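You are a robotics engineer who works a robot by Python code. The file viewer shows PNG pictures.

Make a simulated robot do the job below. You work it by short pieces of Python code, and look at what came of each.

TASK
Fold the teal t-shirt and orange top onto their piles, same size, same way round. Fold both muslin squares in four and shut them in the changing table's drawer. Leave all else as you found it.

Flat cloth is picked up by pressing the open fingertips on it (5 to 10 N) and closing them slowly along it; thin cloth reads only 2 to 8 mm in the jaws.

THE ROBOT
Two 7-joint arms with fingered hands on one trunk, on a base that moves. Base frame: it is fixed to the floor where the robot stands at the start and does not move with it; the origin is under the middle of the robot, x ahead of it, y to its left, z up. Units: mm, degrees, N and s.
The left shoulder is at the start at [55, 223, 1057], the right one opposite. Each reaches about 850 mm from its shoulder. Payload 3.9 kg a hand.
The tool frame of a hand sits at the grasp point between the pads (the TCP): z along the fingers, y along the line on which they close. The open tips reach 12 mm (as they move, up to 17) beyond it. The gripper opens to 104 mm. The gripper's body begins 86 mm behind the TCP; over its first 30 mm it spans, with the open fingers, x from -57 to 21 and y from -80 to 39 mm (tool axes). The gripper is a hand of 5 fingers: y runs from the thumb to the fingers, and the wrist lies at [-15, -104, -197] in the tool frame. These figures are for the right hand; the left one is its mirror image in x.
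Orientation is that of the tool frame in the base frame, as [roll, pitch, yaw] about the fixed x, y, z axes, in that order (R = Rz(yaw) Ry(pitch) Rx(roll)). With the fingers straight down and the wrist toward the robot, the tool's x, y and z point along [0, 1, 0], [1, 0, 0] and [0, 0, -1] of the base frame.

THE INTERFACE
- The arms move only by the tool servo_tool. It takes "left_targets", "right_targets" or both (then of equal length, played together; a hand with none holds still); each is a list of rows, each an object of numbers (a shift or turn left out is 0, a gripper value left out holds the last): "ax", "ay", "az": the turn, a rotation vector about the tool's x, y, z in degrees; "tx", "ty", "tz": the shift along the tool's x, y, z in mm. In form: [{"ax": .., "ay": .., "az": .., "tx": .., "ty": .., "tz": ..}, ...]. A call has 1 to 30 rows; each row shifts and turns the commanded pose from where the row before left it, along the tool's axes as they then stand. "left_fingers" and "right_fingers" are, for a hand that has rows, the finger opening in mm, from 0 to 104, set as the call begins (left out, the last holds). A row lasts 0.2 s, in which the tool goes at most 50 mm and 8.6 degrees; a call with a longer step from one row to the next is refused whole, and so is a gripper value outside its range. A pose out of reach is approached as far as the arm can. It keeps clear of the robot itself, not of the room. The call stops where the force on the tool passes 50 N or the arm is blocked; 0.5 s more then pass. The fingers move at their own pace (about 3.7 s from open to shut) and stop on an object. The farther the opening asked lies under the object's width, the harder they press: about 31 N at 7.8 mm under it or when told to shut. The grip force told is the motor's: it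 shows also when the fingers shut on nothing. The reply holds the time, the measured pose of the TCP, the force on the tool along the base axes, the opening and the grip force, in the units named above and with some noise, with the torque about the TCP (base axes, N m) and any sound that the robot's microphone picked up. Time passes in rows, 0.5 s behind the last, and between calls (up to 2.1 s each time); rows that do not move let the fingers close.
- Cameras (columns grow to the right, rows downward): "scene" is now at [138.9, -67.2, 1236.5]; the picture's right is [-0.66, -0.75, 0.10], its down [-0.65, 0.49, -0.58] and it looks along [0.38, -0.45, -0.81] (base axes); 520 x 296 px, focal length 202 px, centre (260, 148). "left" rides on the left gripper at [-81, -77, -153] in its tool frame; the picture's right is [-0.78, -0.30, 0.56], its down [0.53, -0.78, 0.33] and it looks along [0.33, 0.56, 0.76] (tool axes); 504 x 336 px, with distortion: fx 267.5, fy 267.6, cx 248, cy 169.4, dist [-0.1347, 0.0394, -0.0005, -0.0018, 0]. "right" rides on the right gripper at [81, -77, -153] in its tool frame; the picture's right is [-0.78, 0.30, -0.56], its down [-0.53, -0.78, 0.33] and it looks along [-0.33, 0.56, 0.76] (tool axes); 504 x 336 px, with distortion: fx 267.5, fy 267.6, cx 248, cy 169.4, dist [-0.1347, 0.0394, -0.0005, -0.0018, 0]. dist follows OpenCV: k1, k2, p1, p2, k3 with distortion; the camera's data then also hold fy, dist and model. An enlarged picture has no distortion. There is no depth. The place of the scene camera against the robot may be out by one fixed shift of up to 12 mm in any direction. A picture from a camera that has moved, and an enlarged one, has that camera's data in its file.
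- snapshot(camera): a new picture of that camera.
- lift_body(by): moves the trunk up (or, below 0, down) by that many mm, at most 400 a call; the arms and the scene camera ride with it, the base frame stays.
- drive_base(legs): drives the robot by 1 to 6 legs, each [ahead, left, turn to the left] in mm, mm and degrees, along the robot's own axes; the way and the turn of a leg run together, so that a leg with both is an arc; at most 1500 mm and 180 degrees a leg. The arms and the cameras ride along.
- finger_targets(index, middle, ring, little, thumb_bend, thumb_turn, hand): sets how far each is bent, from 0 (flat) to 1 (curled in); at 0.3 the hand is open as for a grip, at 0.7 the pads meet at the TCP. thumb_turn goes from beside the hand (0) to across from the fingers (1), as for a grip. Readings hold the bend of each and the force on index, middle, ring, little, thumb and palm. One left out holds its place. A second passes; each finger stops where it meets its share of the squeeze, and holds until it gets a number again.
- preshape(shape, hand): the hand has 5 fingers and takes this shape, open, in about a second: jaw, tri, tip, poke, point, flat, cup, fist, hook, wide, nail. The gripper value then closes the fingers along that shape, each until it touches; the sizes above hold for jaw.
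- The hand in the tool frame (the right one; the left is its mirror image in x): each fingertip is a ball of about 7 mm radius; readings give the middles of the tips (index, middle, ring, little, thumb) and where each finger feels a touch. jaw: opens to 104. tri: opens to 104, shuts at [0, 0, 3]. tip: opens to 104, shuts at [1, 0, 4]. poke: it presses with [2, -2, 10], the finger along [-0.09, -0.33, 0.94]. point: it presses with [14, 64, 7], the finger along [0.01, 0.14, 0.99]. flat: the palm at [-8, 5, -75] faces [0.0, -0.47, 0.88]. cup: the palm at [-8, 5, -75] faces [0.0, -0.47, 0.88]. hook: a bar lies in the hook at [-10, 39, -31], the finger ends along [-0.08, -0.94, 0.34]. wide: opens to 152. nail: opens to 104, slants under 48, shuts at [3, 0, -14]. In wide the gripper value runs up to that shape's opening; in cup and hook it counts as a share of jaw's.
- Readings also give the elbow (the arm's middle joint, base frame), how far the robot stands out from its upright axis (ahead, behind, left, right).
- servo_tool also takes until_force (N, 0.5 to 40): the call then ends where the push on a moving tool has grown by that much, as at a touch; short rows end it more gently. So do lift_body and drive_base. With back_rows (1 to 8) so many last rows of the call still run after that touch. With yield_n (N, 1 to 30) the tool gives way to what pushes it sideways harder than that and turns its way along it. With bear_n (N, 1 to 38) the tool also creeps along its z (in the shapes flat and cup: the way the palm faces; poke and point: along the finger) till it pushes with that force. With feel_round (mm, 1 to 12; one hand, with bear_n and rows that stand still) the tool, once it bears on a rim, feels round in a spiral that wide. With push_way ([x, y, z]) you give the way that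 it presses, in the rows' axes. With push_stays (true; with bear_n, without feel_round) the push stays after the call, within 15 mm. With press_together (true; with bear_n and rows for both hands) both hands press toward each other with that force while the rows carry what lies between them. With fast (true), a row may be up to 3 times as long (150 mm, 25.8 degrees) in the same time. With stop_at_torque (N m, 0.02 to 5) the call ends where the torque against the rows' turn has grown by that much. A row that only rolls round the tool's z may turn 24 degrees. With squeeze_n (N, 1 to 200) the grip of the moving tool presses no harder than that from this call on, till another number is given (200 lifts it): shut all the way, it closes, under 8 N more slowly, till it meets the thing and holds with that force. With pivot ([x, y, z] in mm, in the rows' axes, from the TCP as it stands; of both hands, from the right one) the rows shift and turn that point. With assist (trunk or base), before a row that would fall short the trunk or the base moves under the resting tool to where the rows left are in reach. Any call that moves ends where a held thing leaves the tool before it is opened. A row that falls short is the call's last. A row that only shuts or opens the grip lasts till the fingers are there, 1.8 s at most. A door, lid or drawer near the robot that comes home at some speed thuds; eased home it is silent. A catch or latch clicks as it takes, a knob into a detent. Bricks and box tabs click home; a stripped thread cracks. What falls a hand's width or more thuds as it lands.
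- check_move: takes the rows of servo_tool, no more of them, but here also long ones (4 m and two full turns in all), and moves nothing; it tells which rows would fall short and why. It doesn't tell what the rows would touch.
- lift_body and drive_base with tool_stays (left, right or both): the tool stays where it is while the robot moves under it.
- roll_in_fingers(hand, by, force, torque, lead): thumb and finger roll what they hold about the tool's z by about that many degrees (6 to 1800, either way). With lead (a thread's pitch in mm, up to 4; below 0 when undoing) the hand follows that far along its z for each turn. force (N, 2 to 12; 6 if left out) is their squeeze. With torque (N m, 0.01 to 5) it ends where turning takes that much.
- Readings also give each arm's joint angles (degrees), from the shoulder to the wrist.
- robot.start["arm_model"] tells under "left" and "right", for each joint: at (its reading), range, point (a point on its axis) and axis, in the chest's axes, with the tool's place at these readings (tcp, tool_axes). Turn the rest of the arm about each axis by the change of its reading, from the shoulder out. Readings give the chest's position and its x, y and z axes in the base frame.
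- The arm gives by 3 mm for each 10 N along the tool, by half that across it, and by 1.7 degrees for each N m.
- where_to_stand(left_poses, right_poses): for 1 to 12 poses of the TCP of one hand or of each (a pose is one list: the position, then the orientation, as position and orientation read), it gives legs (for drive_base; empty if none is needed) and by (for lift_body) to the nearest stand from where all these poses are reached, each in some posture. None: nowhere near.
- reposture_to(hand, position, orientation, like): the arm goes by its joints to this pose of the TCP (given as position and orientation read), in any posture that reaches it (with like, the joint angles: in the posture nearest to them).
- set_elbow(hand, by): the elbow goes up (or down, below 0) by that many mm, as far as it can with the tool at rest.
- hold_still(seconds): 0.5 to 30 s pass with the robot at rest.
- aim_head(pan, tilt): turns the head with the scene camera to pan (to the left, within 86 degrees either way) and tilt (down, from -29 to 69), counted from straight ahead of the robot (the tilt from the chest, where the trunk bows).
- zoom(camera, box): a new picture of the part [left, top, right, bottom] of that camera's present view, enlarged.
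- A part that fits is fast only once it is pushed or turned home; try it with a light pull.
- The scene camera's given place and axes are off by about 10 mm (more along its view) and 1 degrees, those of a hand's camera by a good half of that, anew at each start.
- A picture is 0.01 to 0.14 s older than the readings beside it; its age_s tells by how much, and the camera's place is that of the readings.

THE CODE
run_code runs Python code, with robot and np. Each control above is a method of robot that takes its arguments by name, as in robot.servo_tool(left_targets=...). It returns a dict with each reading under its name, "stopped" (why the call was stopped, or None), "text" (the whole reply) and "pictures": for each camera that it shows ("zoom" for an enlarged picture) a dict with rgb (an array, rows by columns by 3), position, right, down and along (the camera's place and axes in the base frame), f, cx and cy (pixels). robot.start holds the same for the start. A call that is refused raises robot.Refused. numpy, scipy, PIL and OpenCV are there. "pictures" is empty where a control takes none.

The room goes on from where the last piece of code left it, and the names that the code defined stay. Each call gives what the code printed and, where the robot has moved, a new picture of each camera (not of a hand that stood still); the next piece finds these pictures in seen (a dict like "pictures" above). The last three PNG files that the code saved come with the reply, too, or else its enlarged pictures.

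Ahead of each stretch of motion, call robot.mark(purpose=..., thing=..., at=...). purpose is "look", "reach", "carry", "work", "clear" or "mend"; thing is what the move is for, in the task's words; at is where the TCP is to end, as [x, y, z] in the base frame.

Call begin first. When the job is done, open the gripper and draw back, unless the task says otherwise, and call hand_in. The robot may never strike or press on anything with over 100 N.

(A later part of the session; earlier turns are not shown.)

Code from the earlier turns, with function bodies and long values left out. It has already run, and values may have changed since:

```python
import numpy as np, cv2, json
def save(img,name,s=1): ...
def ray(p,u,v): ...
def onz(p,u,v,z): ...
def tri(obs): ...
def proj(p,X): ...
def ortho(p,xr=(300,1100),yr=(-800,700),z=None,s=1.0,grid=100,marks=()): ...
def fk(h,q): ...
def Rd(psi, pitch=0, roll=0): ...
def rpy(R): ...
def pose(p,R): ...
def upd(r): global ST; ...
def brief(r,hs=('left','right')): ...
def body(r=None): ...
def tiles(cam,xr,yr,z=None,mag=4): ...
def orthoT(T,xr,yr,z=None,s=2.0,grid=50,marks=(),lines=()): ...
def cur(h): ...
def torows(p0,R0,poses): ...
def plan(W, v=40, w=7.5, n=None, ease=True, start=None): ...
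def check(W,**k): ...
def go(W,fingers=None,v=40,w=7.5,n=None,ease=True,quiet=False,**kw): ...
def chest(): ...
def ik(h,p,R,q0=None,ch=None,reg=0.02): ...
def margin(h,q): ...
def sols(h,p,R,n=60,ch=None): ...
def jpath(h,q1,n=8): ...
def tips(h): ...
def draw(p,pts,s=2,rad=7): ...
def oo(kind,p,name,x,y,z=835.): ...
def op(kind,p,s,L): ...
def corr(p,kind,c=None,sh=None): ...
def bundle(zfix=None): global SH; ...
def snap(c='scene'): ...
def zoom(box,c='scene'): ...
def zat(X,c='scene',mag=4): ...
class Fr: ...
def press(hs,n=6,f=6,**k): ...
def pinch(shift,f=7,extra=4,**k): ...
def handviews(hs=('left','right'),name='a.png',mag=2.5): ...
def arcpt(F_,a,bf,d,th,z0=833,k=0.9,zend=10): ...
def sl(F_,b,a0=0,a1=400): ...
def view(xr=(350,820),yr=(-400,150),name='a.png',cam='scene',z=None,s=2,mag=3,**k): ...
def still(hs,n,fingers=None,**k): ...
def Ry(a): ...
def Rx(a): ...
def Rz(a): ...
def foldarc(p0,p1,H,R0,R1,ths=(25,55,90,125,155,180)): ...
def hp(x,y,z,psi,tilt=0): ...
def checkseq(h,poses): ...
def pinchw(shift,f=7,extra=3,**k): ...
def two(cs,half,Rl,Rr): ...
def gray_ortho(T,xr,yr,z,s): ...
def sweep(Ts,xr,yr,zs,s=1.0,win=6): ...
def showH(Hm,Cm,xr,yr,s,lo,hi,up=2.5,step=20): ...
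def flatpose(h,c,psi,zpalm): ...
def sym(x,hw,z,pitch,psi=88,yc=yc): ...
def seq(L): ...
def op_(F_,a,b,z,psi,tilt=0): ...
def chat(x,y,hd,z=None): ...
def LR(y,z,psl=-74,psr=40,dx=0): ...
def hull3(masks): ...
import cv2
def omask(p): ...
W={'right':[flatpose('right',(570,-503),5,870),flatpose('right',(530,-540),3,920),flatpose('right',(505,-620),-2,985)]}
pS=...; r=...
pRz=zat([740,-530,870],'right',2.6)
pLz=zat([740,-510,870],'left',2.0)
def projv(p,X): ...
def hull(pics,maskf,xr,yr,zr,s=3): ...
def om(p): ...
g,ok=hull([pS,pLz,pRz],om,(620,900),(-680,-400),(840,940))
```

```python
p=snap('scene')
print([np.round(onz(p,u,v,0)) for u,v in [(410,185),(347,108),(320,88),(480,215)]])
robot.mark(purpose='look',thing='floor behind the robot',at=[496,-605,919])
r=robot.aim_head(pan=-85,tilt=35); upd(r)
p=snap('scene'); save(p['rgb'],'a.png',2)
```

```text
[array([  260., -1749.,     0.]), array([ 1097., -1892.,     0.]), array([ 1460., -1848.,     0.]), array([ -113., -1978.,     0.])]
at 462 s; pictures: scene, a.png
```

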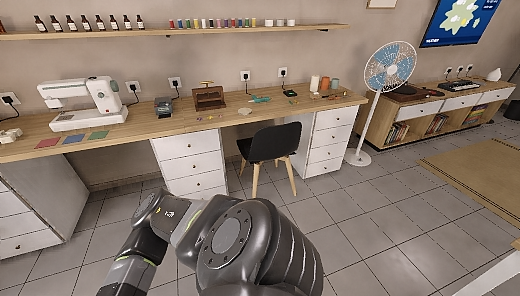

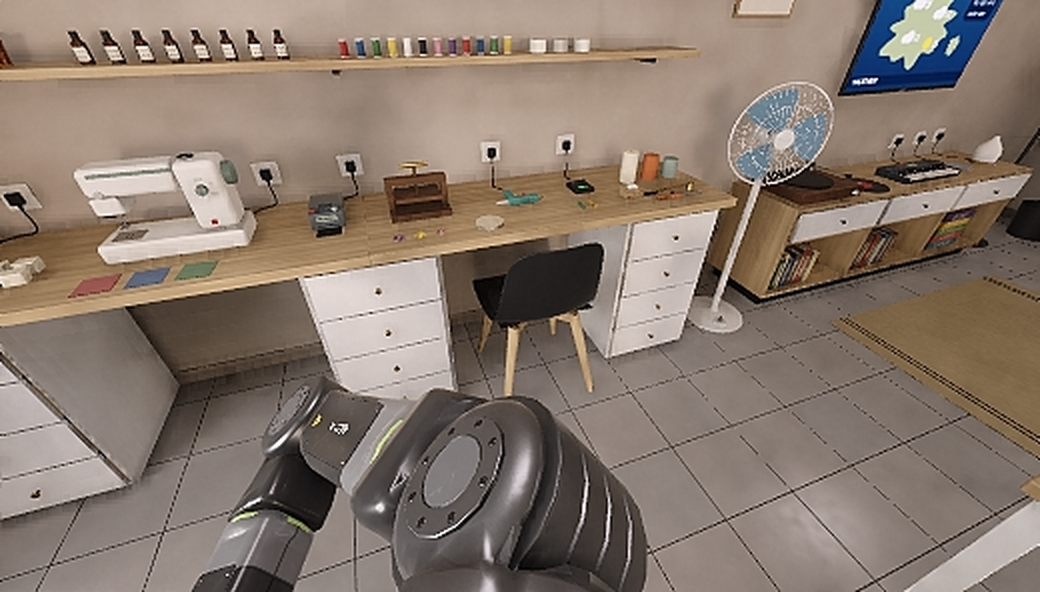

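```python
for z in (0,450,750,850): print(z,[np.round(onz(p,u,v,z)) for u,v in [(511,243),(515,255),(455,293),(478,294),(418,162),(519,228)]])
print(p['position'],p['along'])
pz=zoom([390,200,520,296],'scene'); save(pz['rgb'],'a.png',2)
```

```text
0 [array([-1932.,  -560.,     0.]), array([-1842.,  -503.,     0.]), array([-1196.,  -527.,     0.]), array([-1320.,  -469.,     0.]), array([-2216., -1458.,     0.]), array([-2153.,  -600.,     0.])]
450 [array([-1296.,  -555.,   450.]), array([-1234.,  -516.,   450.]), array([-791., -532.,  450.]), array([-876., -492.,  450.]), array([-1490., -1171.,   450.]), array([-1447.,  -582.,   450.])]
750 [array([-871., -551.,  750.]), array([-828., -524.,  750.]), array([-521., -536.,  750.]), array([-580., -508.,  750.]), array([-1007.,  -979.,   750.]), array([-977., -570.,  750.])]
850 [array([-730., -550.,  850.]), array([-693., -527.,  850.]), array([-431., -537.,  850.]), array([-481., -513.,  850.]), array([-845., -916.,  850.]), array([-820., -566.,  850.])]
[  93.52469052 -543.68943289 1432.33531001] [-0.31922281 -0.7485724  -0.5810625 ]
at 462 s; pictures: a.png
```

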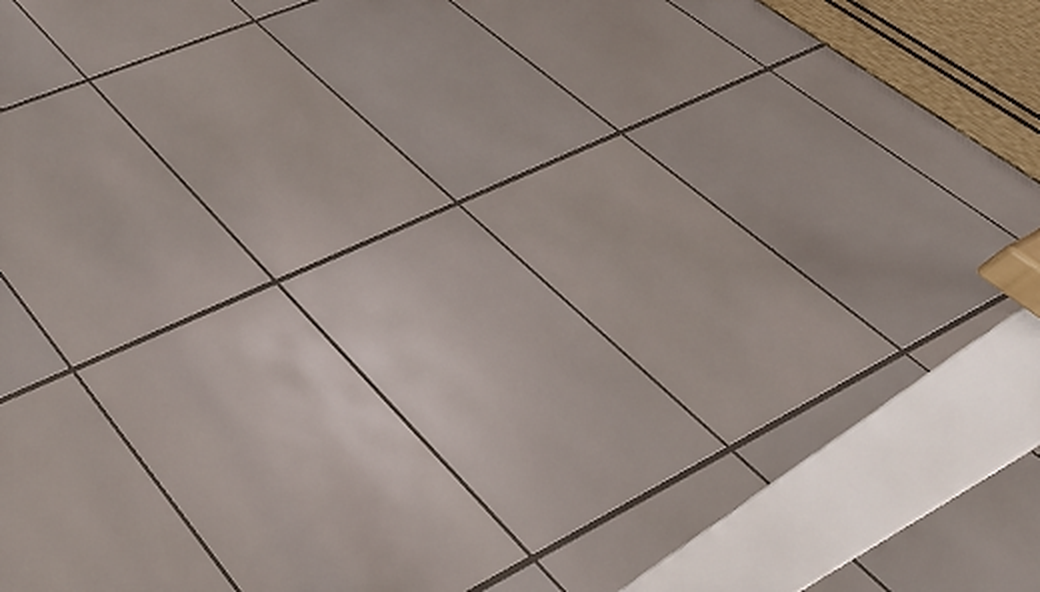

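```python
r=robot.aim_head(pan=0,tilt=50); upd(r)
robot.mark(purpose='reach',thing='pink muslin square',at=[392,-582,835])
r=robot.preshape(shape='jaw',hand='right'); upd(r)
BF=Fr((148.1,-438.1),-28.1)
W={'left':[(BF(440,250,975),Rd(-28-25,8)),(BF(425,112,950),Rd(-28-18,0))],'right':[(BF(410,0,945),Rd(-28+25,14)),(BF(425,-112,950),Rd(-28+18,0))]}
print([np.round(w[0]) for w in W['left']],[np.round(w[0]) for w in W['right']])
r=check(W,v=40); print(r['text'][:100])
```

```text
[array([ 654., -425.,  975.]), array([ 576., -539.,  950.])] [array([ 510., -631.,  945.]), array([ 470., -737.,  950.])]
9 rows: every row is in reach
left fingertips at the last pose, as now bent (base frame): [[587.0, -559.0, 945.0], [599.0, -547.0, 945.0], [612.0, -536.0, 948.0], [624.0, -527.0, 961.0], [562.0, -523.0, 945.0]]
right fingertips at the last pose, as now bent (base frame): [[529.0, -741.0, 948.0], [531.0, -759.0, 946.0], [531.0, -776.0, 952.0], [521.0, -792.0, 971.0], [418.0, -720.0, 947.0]]
every row is in reach
left fingertips at the last pose, as now bent (base frame): [[587.0, -559.0, 9
at 465 s; pictures: scene, right
```

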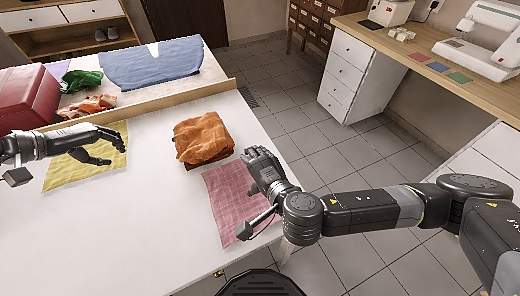

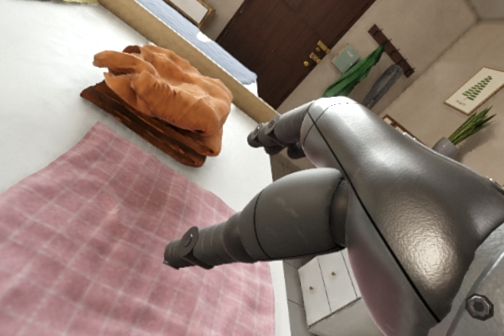

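```python
r=go(W,{'left':26,'right':26},v=40,quiet=True)
r=robot.drive_base(legs=[[-140,-157,23]]); upd(r); brief(r); body(r)
view((300,700),(-790,-410),name='a.png',cam='scene',z=824,s=2,mag=4)
view((300,560),(-620,-400),name='b.png',cam='left',z=824,s=3,mag=2)
view((300,560),(-790,-570),name='c.png',cam='right',z=824,s=3,mag=2)
```

```text
t=470.1 stop=None
 l p=[405.2, -473.6, 948.7] o=[179.7, -0.3, 67.0] F=[-0.4, -0.1, 0.2] open=26.1 gf=0.1 q=[76, 47, -88, 125, 43, -71, 66] el=[256.0, -122.0, 1159.0]
 r p=[385.1, -697.5, 949.8] o=[-179.8, -0.2, 103.2] F=[-0.4, -1.1, -0.2] open=26.7 gf=0.0 q=[71, 47, -82, 125, 43, -73, 62] el=[171.0, -1016.0, 1142.0]
{'trunk travel left (down, up)': [-334.0, 57.0], 'robot x, y, heading': [-23.0, -545.1, -5.1], 'stands out': [490.0, 340.0, 510.0, 520.0], 'chest position': [-51.4, -545.4, 1220.3], 'chest axes': [[0.9959, -0.0888, -0.0143], [0.0888, 0.996, -0.0001], [0.0142, -0.0012, 0.9999]], 'head pan, tilt': [-0.1, 50.0]}
at 470 s; pictures: scene, right, left, a.png, b.png, c.png
```

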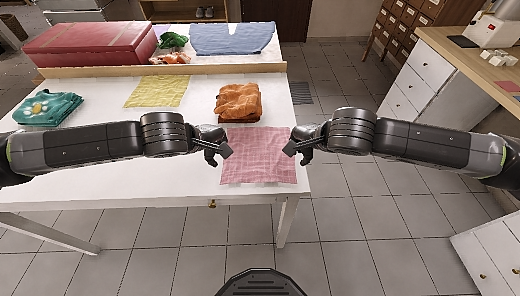

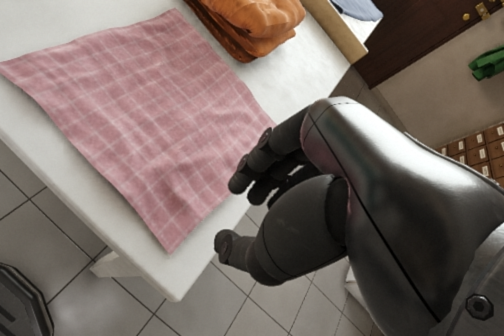

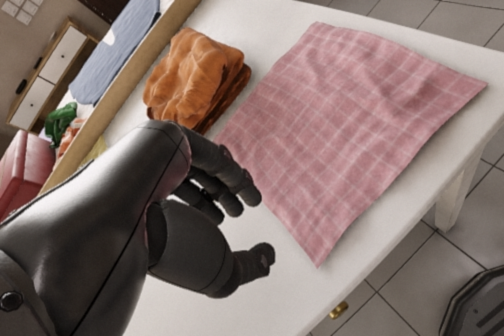

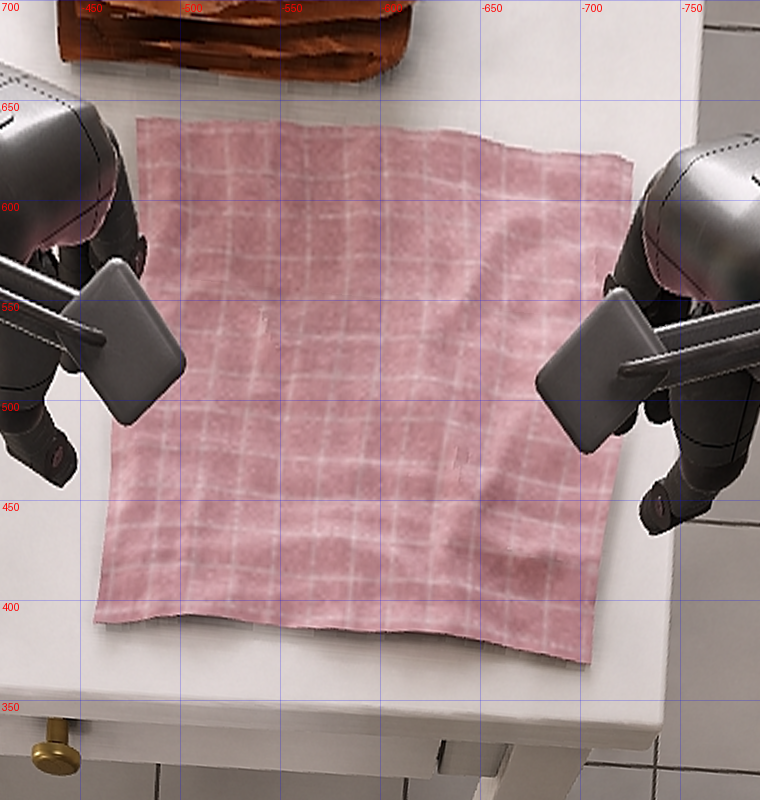

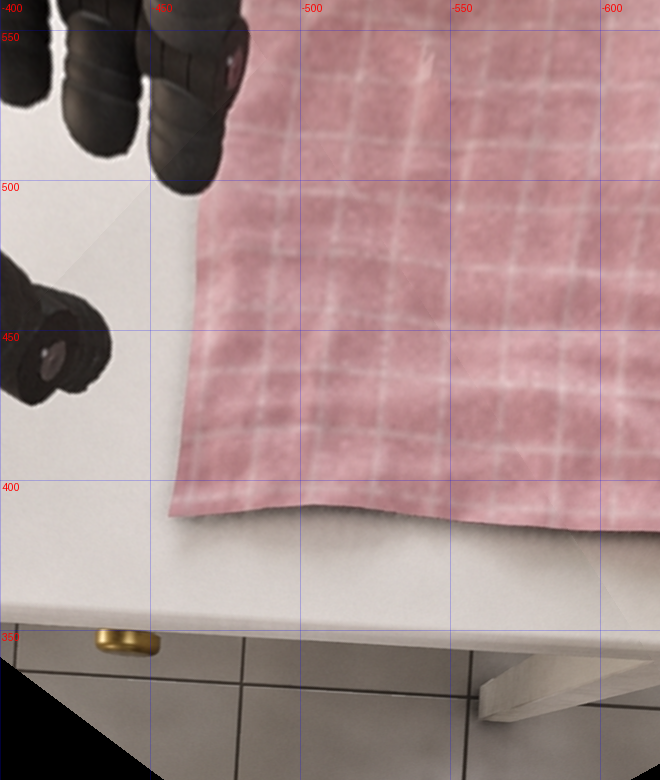

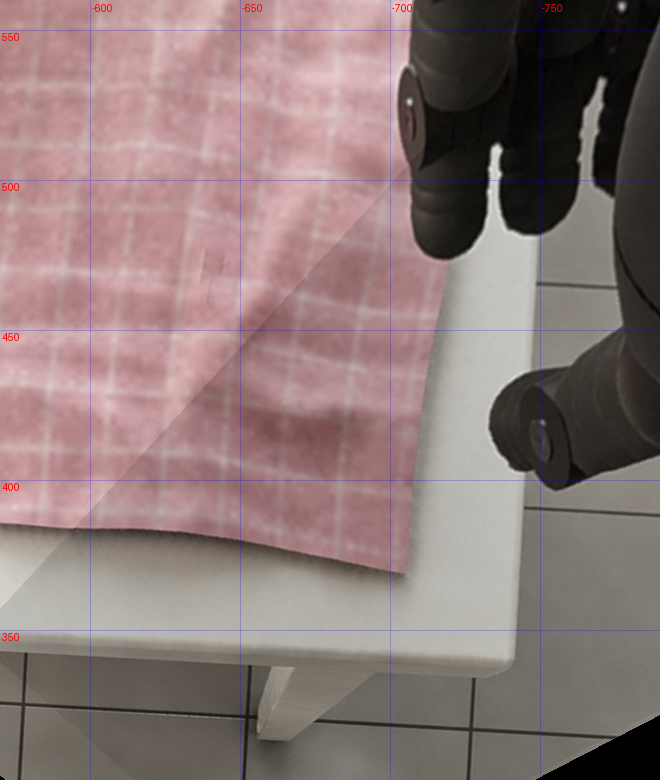

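```python
MF=Fr((378.5,-580.5),-4.7)
def mp(F,a,b,z,psi,tilt=0,ang=None):
    return (F(a,b,z),Rd((ang)+psi,tilt))
A0=-4.7
W={'left':[mp(MF,13,106,880,-14,0,A0),mp(MF,12,106,841,-12,0,A0)],'right':[mp(MF,12,-106,880,14,0,A0),mp(MF,12,-106,841,12,0,A0)]}
r=check(W,v=30); print(r['text'][:420])
if 'every row' in r['text']:
    r=go(W,v=30,quiet=True)
    r=press(['left','right'],n=6,f=7)
    handviews(['left','right'],'b.png',2.2)
```

```text
5 rows: every row is in reach
left fingertips at the last pose, as now bent (base frame): [[417.0, -487.0, 837.0], [421.0, -471.0, 837.0], [427.0, -455.0, 840.0], [433.0, -441.0, 853.0], [379.0, -469.0, 838.0]]
right fingertips at the last pose, as now bent (base frame): [[400.0, -678.0, 837.0], [403.0, -695.0, 837.0], [406.0, -711.0, 841.0], [410.0, -726.0, 853.0], [361.0, -689.0, 838.0]]
every row is in reach
left fingertips at the last pose, as now bent (base frame): [[417.0, -487.0, 837.0], [421.0, -471.0, 837.0], [427.0, -455.0, 840.0], [433.0, -441.0, 853.0], [379.0, -469.0, 838.0]]
right fingertips at the last pose, as now bent (base frame): [[400.0, -678.0, 837.0], [403.0, -695.0, 837.0], [406.0, -711.0, 841.0], [410.0, -726.0, 853.0], [361.0, -689.0, 838.0]]
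t=473.4 stop=None
 l p=[399.4, -476.2, 832.4] o=[179.7, 0.0, 73.3] F=[-0.4, -0.3, 7.3] open=26.1 gf=0.1 q=[62, 42, -94, 116, 23, -67, 77] el=[247.0, -141.0, 1095.0]
 r p=[381.8, -687.3, 831.9] o=[179.6, -0.1, 97.5] F=[0.0, -1.9, 8.9] open=25.8 gf=0.0 q=[57, 42, -88, 116, 23, -68, 73] el=[164.0, -992.0, 1079.0]
 left_mean force: [-0.33, -0.17, 3.67]
 left_touch: [None, None, None, None, [-3.4, -23.0, 11.6]]
 right_mean force: [-0.33, -1.53, 3.77]
 right_touch: [None, None, None, None, [3.0, -24.1, 12.0]]
 left joints allow a turn about the tool's z of: [50.0, -110.0]
 right joints allow a turn about the tool's z of: [110.0, -50.0]
   left [0.0, 0.0, 0.1, 0.0, 3.2, 0.0] [[-5.3, 20.4, 3.7], [9.5, 20.1, 4.1], [27.7, 21.2, 1.3], [43.3, 23.8, -11.4], [-0.2, -20.8, 2.7]]
   right [0.0, 0.0, 0.0, 0.0, 6.7, 0.0] [[6.3, 19.9, 4.1], [-10.6, 19.6, 3.8], [-27.0, 20.7, 0.6], [-43.5, 23.0, -11.8], [-0.7, -21.3, 2.5]]
at 473 s; pictures: scene, right, left, b.png
```

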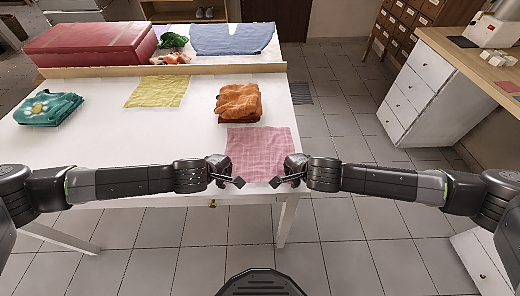

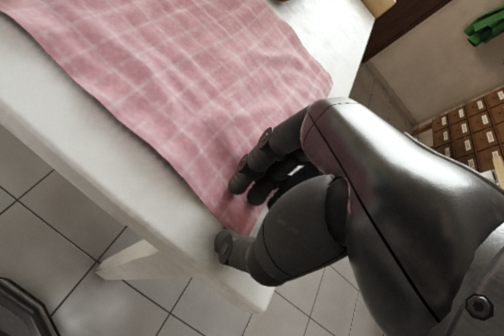

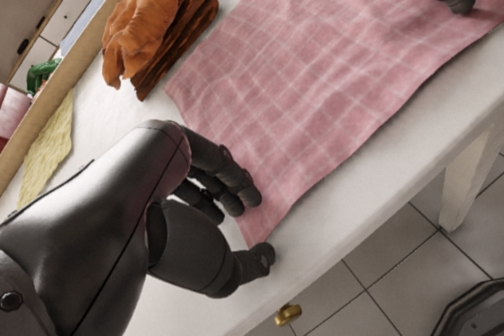

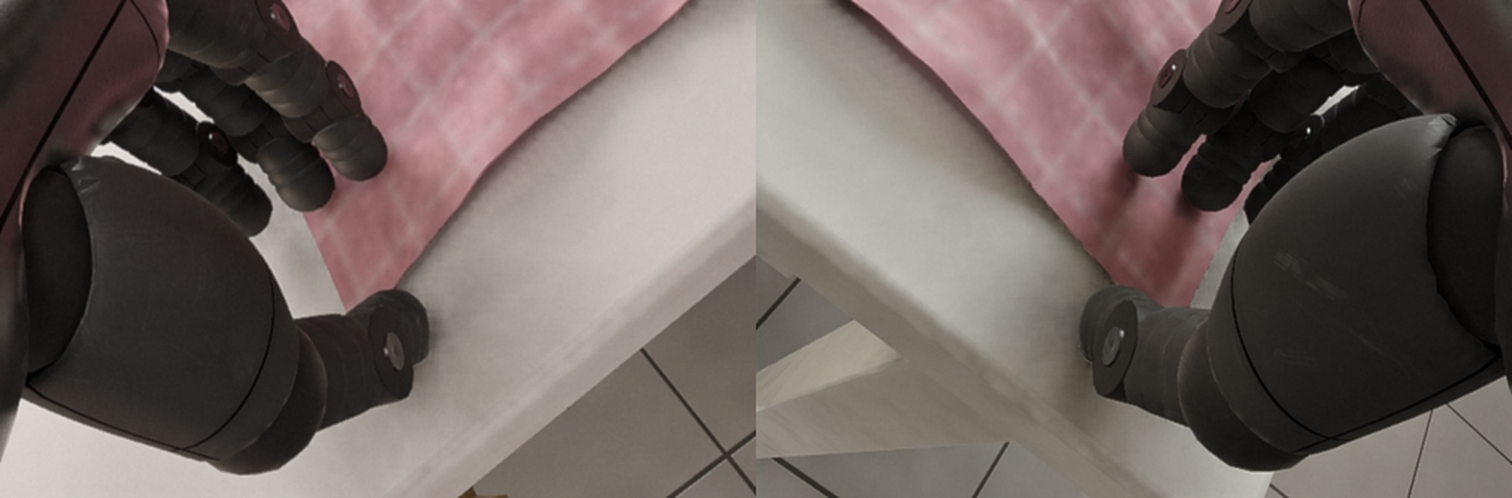

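```python
r=pinchw({'left':[0,0],'right':[0,0]},f=7)
robot.mark(purpose='work',thing='pink muslin square',at=[530,-593,845])
W={'left':[mp(MF,10,107,855,-12,0,A0),mp(MF,-8,108,880,-13,0,A0),mp(MF,-30,108,900,-14,0,A0)],'right':[mp(MF,10,-107,855,12,0,A0),mp(MF,-8,-108,880,13,0,A0),mp(MF,-30,-108,900,14,0,A0)]}
r=check(W,v=14); print(r['text'][:100])
if 'every row' in r['text']:
    r=go(W,v=14)
    handviews(['left','right'],'b.png',1.6)
    view((300,700),(-790,-410),name='a.png',cam='scene',z=824,s=2,mag=4)
```

```text
t=476.5 stop=None
 l p=[399.3, -475.8, 832.6] o=[179.7, -0.2, 73.3] F=[-0.6, 0.4, 7.5] open=0.0 gf=31.1 q=[62, 42, -94, 116, 23, -67, 77] el=[247.0, -141.0, 1095.0]
 r p=[381.9, -685.5, 832.5] o=[179.5, -0.1, 97.6] F=[0.8, -0.1, 6.7] open=0.0 gf=31.0 q=[57, 42, -88, 116, 22, -68, 73] el=[164.0, -991.0, 1078.0]
 left_mean force: [-0.31, -0.5, 6.62]
 right_mean force: [0.26, 0.17, 6.44]
 left joints allow a turn about the tool's z of: [50.0, -110.0]
 right joints allow a turn about the tool's z of: [110.0, -50.0]
   left [0.1, 0.1, 0.0, 0.0, 0.0, 0.0] [[-7.3, 3.6, 4.2], [9.1, 3.3, 5.3], [28.3, -0.2, -0.3], [43.7, 2.2, -12.0], [1.0, -0.5, 2.5]]
   right [0.0, 0.0, 0.0, 0.0, 0.0, 0.1] [[6.2, 3.8, 3.8], [-11.5, 3.0, 3.8], [-27.8, -0.4, -0.2], [-43.2, 2.3, -13.3], [-0.7, 0.1, 1.0]]
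8 rows: every row is in reach
left fingertips at the last pose, as now bent (base frame): [[358.0, -478.0, 893.0], [363.0, -462.0, 891.0], [367.0, -443.0, 896.0], [373.0, -430.0, 908.0], [358.0, -469.0, 895.0]]
right fingertips at the last pose, as now bent (base frame): [[343.0, -680.0, 892.0], [345.0, -698.0, 892.0], [343.0, -713.0, 896.0], [349.0, -729.0, 909.0], [340.0, -687.0, 895.0]]
every row is in reach
left fingertips at the last pose, as now bent (base frame): [[358.0, -478.0, 8
t=478.6 stop=None
 l p=[357.4, -470.2, 896.6] o=[-179.8, 0.2, 71.5] F=[-0.1, -0.1, 0.6] open=0.0 gf=3.1 q=[67, 47, -91, 131, 29, -76, 77] el=[243.0, -121.0, 1122.0]
 r p=[339.4, -687.0, 896.6] o=[-179.5, 0.2, 99.0] F=[-0.4, -1.0, 0.0] open=0.0 gf=3.1 q=[62, 46, -86, 130, 29, -78, 73] el=[161.0, -1010.0, 1104.0]
 left joints allow a turn about the tool's z of: [240.0, -90.0]
 right joints allow a turn about the tool's z of: [90.0, -240.0]
at 479 s; pictures: scene, right, left, b.png, a.png
```

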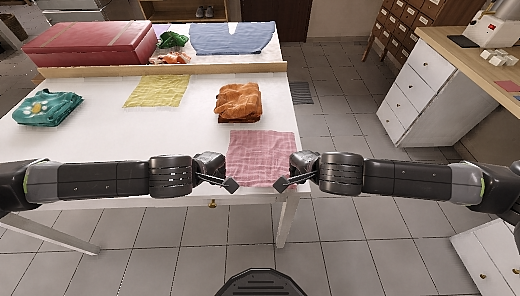

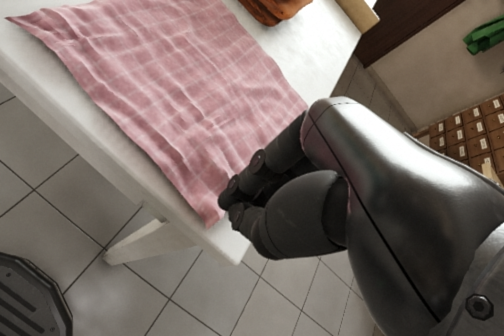

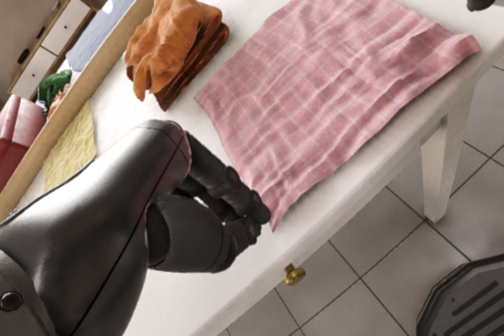

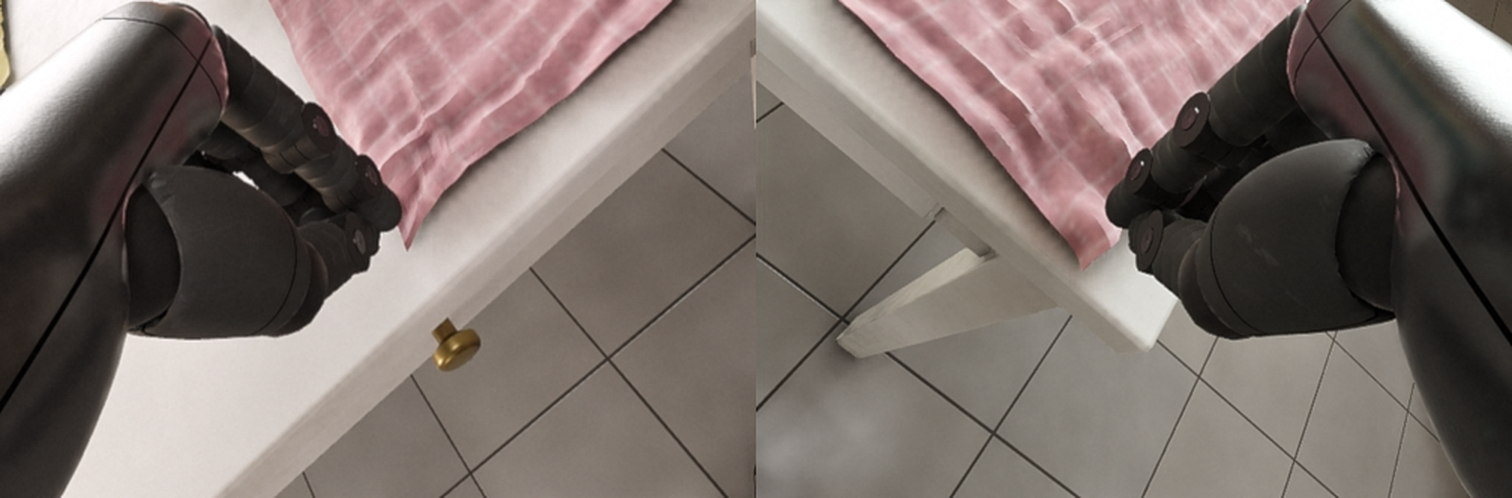

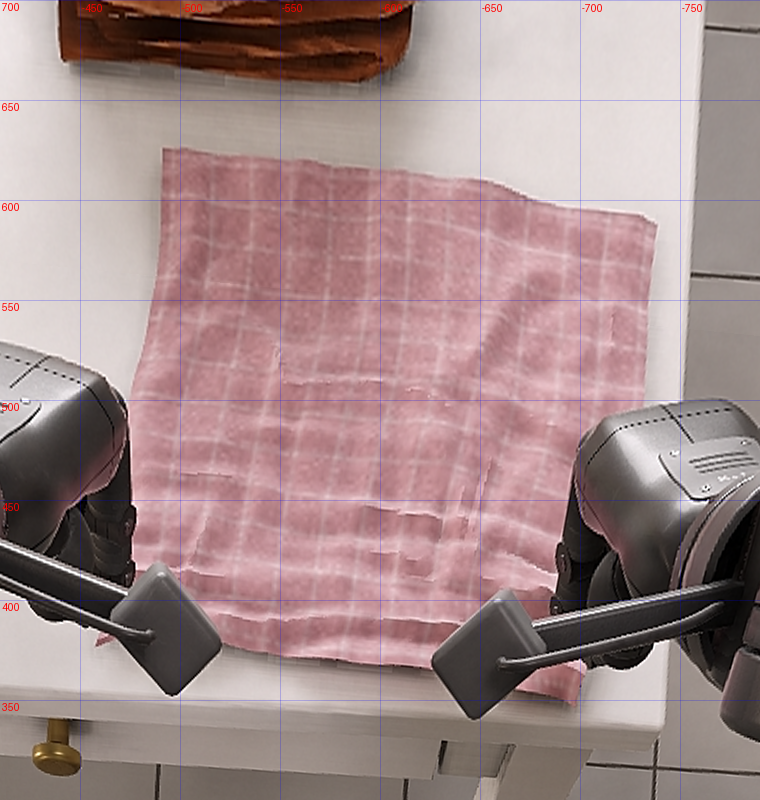

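```python
print(r['text'])
view((320,480),(-560,-420),name='b.png',cam='left',z=824,s=4.5,mag=3)
view((320,480),(-760,-620),name='c.png',cam='right',z=824,s=4.5,mag=3)
import dis,io
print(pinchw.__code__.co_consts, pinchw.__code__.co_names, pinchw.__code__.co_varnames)
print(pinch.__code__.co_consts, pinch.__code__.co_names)
```

```text
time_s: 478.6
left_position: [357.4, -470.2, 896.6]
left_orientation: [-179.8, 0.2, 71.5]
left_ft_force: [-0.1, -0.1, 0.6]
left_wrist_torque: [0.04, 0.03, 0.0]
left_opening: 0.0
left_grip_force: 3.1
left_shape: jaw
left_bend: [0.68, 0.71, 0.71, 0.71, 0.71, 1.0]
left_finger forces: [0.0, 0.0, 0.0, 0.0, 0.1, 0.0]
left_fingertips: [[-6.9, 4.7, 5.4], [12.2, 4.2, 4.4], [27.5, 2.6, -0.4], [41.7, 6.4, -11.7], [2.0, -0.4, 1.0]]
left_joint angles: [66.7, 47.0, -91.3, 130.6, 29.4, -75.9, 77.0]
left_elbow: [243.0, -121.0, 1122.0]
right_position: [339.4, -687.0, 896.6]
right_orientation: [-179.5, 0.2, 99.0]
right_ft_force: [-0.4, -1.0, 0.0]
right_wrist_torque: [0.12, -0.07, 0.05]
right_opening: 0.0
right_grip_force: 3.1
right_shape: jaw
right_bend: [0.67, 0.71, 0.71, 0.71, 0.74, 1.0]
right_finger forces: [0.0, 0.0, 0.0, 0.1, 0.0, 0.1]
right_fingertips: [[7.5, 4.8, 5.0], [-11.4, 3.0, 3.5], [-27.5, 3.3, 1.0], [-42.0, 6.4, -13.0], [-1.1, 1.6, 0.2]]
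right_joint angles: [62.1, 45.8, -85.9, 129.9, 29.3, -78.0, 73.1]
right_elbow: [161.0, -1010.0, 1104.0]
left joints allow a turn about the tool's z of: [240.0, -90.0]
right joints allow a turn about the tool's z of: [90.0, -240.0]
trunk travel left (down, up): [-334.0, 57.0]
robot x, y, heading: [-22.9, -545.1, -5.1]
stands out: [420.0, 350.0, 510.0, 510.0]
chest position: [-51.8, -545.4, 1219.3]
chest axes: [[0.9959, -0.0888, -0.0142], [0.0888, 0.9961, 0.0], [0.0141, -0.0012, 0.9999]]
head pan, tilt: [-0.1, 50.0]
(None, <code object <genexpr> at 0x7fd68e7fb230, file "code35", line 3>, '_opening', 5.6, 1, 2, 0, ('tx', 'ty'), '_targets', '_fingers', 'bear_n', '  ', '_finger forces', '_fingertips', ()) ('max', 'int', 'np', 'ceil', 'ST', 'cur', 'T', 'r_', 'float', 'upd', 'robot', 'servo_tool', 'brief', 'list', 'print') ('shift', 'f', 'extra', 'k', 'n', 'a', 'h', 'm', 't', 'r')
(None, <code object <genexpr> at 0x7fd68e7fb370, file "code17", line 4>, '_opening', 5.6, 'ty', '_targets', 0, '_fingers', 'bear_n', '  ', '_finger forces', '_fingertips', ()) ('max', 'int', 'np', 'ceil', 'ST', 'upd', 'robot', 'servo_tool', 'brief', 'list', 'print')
at 479 s; pictures: b.png, c.png
```

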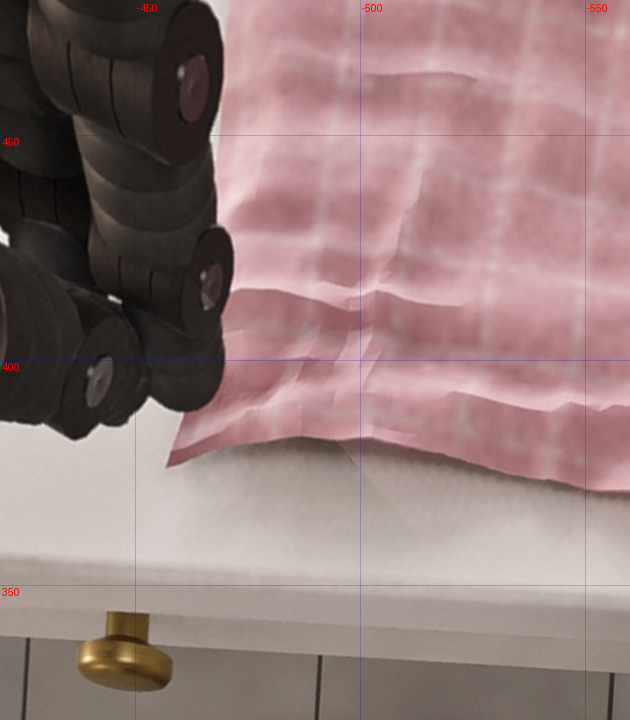

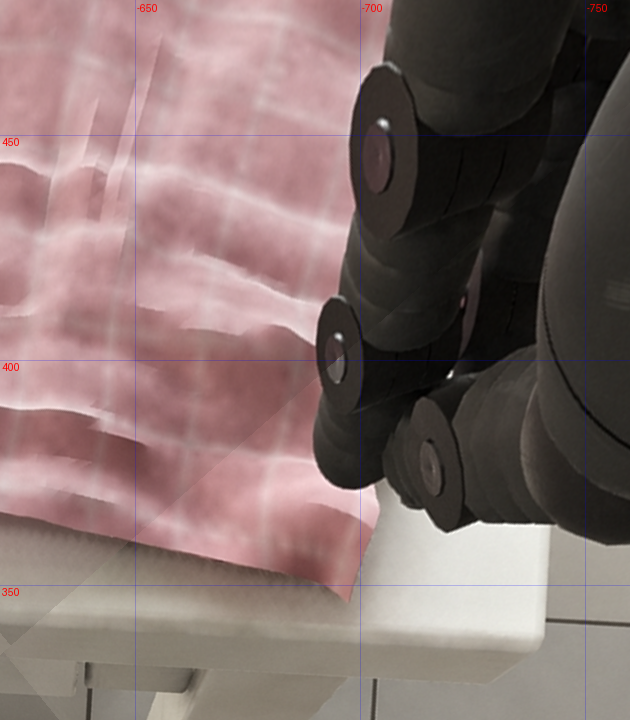

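```python
robot.mark(purpose='mend',thing='pink muslin square',at=[398,-582,833])
W={'left':[hp(398,-481,872,-19),hp(411,-486,841,-19)],'right':[hp(374,-683,872,3),hp(385,-682,841,2)]}
r=check(W,v=20); print(r['text'][:100])
r=go(W,{'left':32,'right':32},n=8,quiet=True)
r=press(['left','right'],n=6,f=8)
handviews(['left','right'],'b.png',2.2)
```

```text
5 rows: every row is in reach
left fingertips at the last pose, as now bent (base frame): [[413.0, -494.0, 836.0], [419.0, -476.0, 836.0], [423.0, -460.0, 841.0], [431.0, -448.0, 853.0], [411.0, -484.0, 840.0]]
right fingertips at the last pose, as now bent (base frame): [[390.0, -673.0, 836.0], [388.0, -693.0, 838.0], [389.0, -708.0, 841.0], [393.0, -723.0, 854.0], [386.0, -682.0, 841.0]]
every row is in reach
left fingertips at the last pose, as now bent (base frame): [[413.0, -494.0, 8
t=482.7 stop=None
 l p=[411.8, -487.4, 831.6] o=[179.5, 0.3, 70.9] F=[0.5, -0.5, 6.3] open=25.8 gf=2.5 q=[62, 41, -93, 113, 25, -64, 74] el=[253.0, -149.0, 1095.0]
 r p=[386.8, -681.0, 831.0] o=[179.6, -0.2, 91.9] F=[0.5, -0.9, 7.3] open=25.8 gf=2.1 q=[56, 39, -88, 114, 21, -73, 78] el=[172.0, -980.0, 1070.0]
 left_mean force: [-0.06, -0.33, 3.99]
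 right_mean force: [0.04, -1.04, 3.85]
 left joints allow a turn about the tool's z of: [50.0, -120.0]
 right joints allow a turn about the tool's z of: [110.0, -60.0]
   left [0.0, 0.0, 0.0, 0.0, 0.0, 0.0] [[-6.4, 18.3, 3.5], [10.9, 19.1, 2.7], [28.5, 16.5, 0.0], [41.5, 19.1, -13.3], [-1.1, -14.9, 1.3]]
   right [0.1, 0.0, 0.0, 0.0, 0.0, 0.0] [[5.1, 18.0, 2.5], [-11.3, 19.1, 2.2], [-28.3, 15.7, 0.6], [-41.8, 17.2, -12.1], [0.8, -15.4, 1.4]]
at 483 s; pictures: scene, right, left, b.png
```

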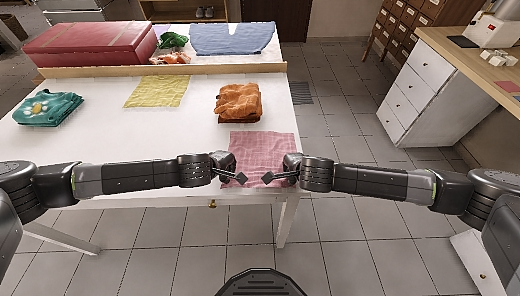

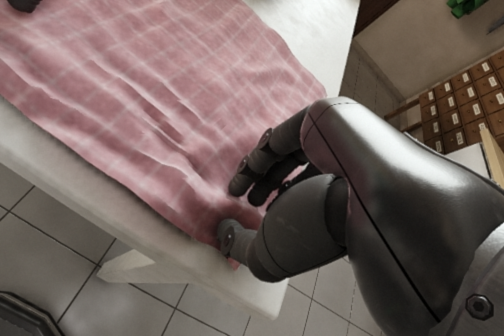

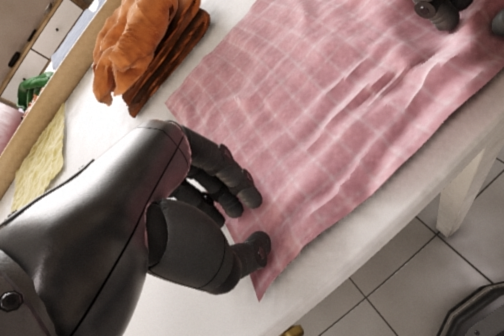

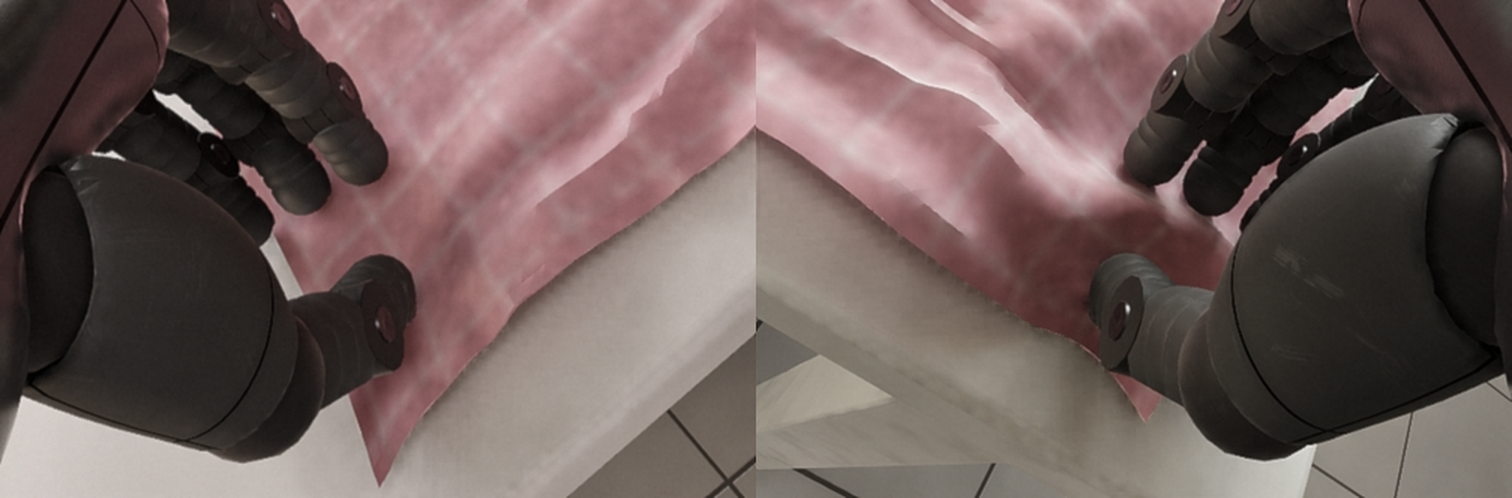

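```python
W={'left':[hp(411,-487,838,-19)],'right':[hp(386,-681,838,2)]}
r=go(W,{'left':36,'right':36},n=3,quiet=True)
r=press(['left','right'],n=5,f=8)
handviews(['left','right'],'a.png',2.2)
r=pinchw({'left':[0,0],'right':[0,0]},f=8)
handviews(['left','right'],'b.png',2.2)
```

```text
t=485.6 stop=None
 l p=[410.8, -486.4, 832.6] o=[-180.0, -0.3, 70.9] F=[-0.3, 1.2, 8.3] open=35.4 gf=0.2 q=[62, 41, -93, 113, 26, -65, 73] el=[254.0, -150.0, 1095.0]
 r p=[384.7, -681.6, 831.7] o=[179.9, -0.1, 91.9] F=[-0.9, -2.1, 8.1] open=37.6 gf=0.0 q=[56, 39, -87, 115, 22, -73, 77] el=[171.0, -980.0, 1070.0]
 left_mean force: [-0.04, 0.68, 6.74]
 right_mean force: [-0.81, -1.81, 6.1]
 right_touch: [None, None, None, None, [3.9, -30.1, 12.1]]
 left joints allow a turn about the tool's z of: [50.0, -120.0]
 right joints allow a turn about the tool's z of: [110.0, -60.0]
   left [0.0, 0.0, 0.1, 0.0, 0.0, 0.1] [[-6.0, 24.4, 4.1], [10.4, 24.8, 3.6], [27.9, 24.7, 0.1], [42.4, 27.0, -12.1], [-0.2, -25.6, 3.0]]
   right [0.1, 0.0, 0.1, 0.0, 0.9, 0.0] [[6.5, 25.0, 4.5], [-9.9, 25.0, 4.5], [-27.8, 25.6, 1.9], [-43.1, 27.0, -12.3], [0.2, -26.7, 3.2]]
t=489.8 stop=None
 l p=[409.8, -488.5, 832.9] o=[179.9, -0.1, 70.8] F=[-0.8, -3.1, 8.1] open=0.0 gf=30.8 q=[62, 40, -93, 113, 25, -65, 73] el=[254.0, -150.9, 1095.0]
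 r p=[384.6, -679.8, 832.7] o=[180.0, -0.1, 92.3] F=[-0.4, 0.8, 7.9] open=0.0 gf=31.3 q=[57, 39, -87, 115, 22, -73, 77] el=[172.0, -979.0, 1070.0]
 left_mean force: [-0.63, -3.16, 7.69]
 right_mean force: [-0.42, 1.04, 7.78]
 left joints allow a turn about the tool's z of: [50.0, -120.0]
 right joints allow a turn about the tool's z of: [110.0, -60.0]
   left [0.1, 0.0, 0.0, 0.0, 0.0, 0.0] [[-5.7, 7.0, 4.0], [10.9, 2.0, 4.5], [28.4, 0.2, 0.5], [42.1, 1.6, -11.7], [0.9, -4.8, 2.7]]
   right [0.0, 0.1, 0.0, 0.0, 0.1, 0.0] [[7.4, 3.5, 3.6], [-10.6, 2.2, 5.0], [-26.7, -0.2, 0.4], [-43.4, 2.3, -12.5], [0.6, -7.2, 3.3]]
at 490 s; pictures: scene, right, left, a.png, b.png
```

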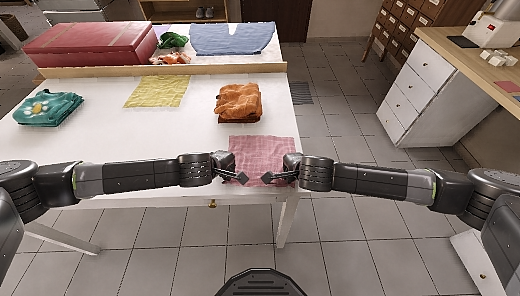

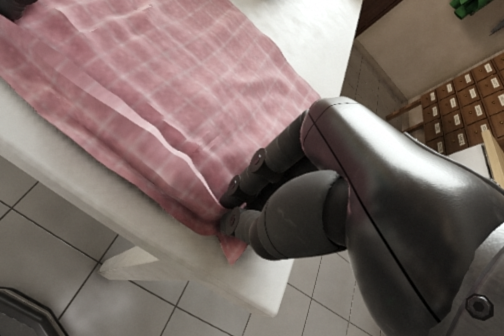

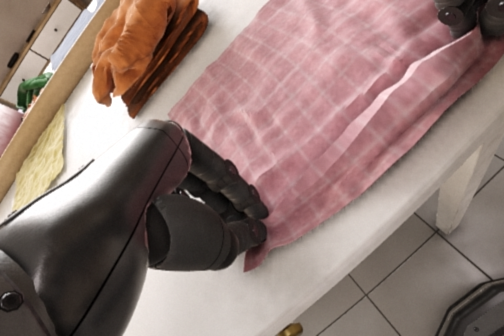

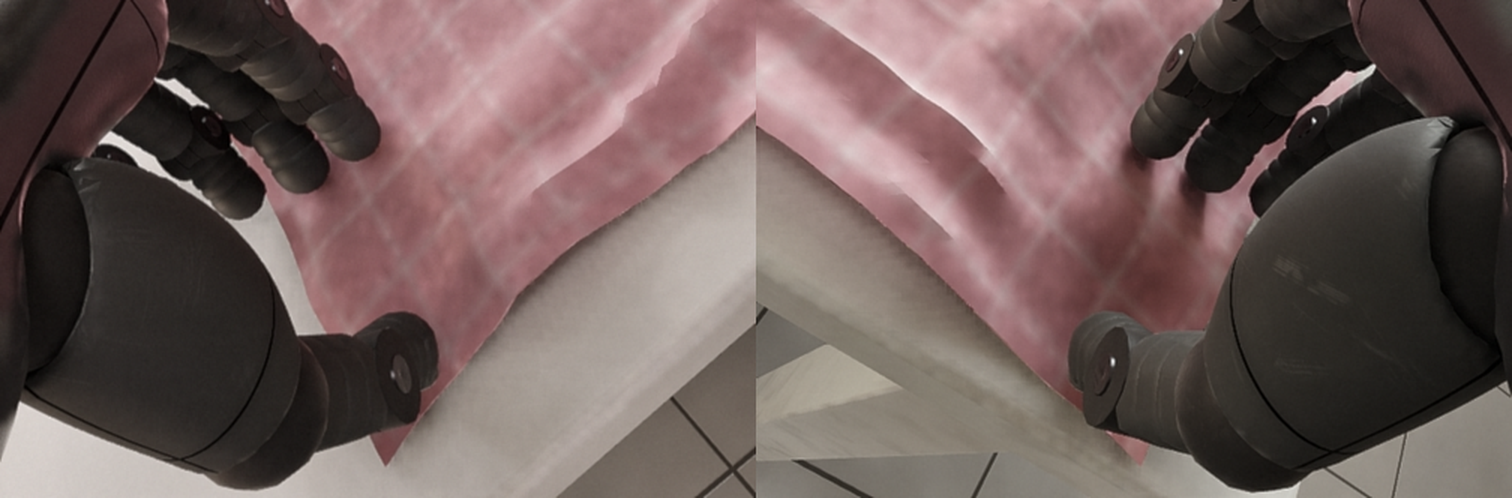

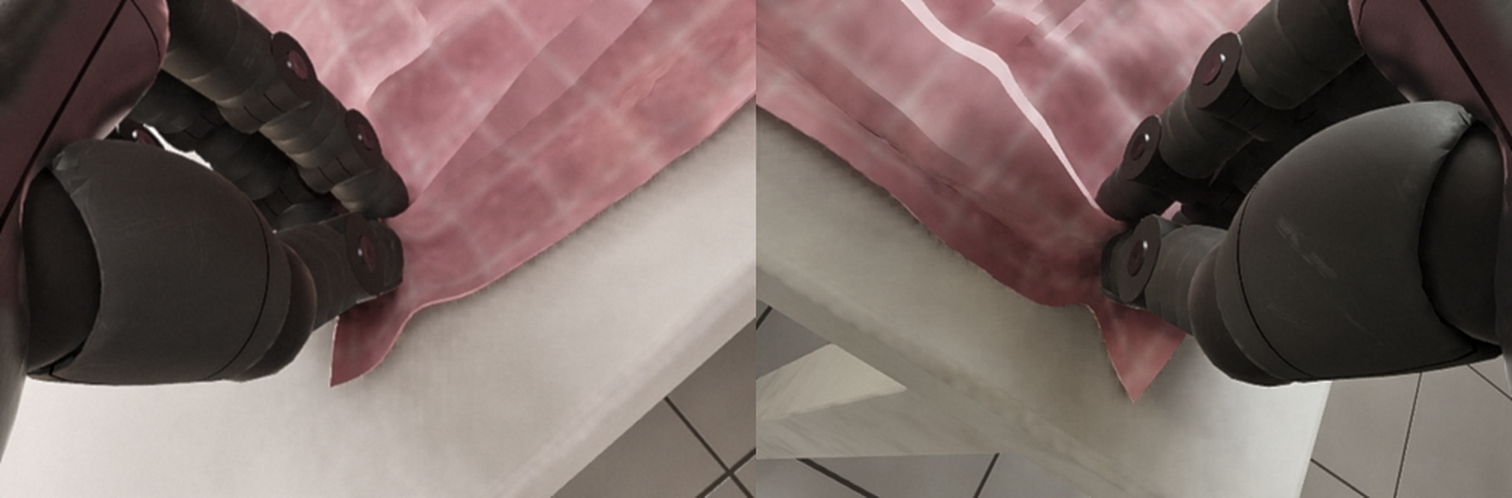

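```python
robot.mark(purpose='work',thing='pink muslin square',at=[530,-593,845])
W={'left':[hp(409,-487,848,-19),hp(395,-483,872,-18),hp(372,-479,892,-18)],'right':[hp(384,-681,848,2),hp(374,-682,872,5),hp(355,-681,892,8)]}
r=check(W,v=9); print(r['text'][:100])
if 'every row' in r['text']:
    r=go(W,v=9)
    print(r['left_fingertips'],r['right_fingertips'])
    handviews(['left','right'],'b.png',1.6)
    view((300,700),(-790,-410),name='a.png',cam='scene',z=824,s=2,mag=4)
```

```text
10 rows: every row is in reach
left fingertips at the last pose, as now bent (base frame): [[378.0, -485.0, 883.0], [378.0, -467.0, 884.0], [382.0, -450.0, 888.0], [388.0, -437.0, 900.0], [368.0, -475.0, 885.0]]
right fingertips at the last pose, as now bent (base frame): [[358.0, -675.0, 883.0], [359.0, -693.0, 882.0], [359.0, -709.0, 887.0], [363.0, -724.0, 899.0], [348.0, -683.0, 884.0]]
every row is in reach
left fingertips at the last pose, as now bent (base frame): [[378.0, -485.0, 8
t=492.2 stop=None
 l p=[372.1, -481.5, 888.4] o=[-179.3, 0.4, 71.7] F=[-1.3, -9.5, 0.0] open=0.0 gf=30.7 q=[65, 44, -90, 126, 30, -75, 75] el=[250.0, -133.0, 1113.0]
 r p=[355.1, -678.8, 887.4] o=[-179.7, -0.1, 97.9] F=[0.8, 8.0, 0.0] open=0.0 gf=31.1 q=[60, 43, -84, 126, 28, -78, 73] el=[167.0, -999.0, 1093.0]
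 left joints allow a turn about the tool's z of: [230.0, -100.0]
 right joints allow a turn about the tool's z of: [100.0, -230.0]
[[-5.7, 7.0, 4.0], [10.9, 2.0, 4.5], [28.4, 0.2, 0.5], [42.1, 1.6, -11.7], [0.4, -4.5, 2.4]] [[6.6, 4.1, 4.5], [-10.6, 2.2, 5.0], [-26.7, -0.2, 0.4], [-43.4, 2.3, -12.5], [0.6, -7.2, 3.3]]
at 492 s; pictures: scene, right, left, b.png, a.png
```

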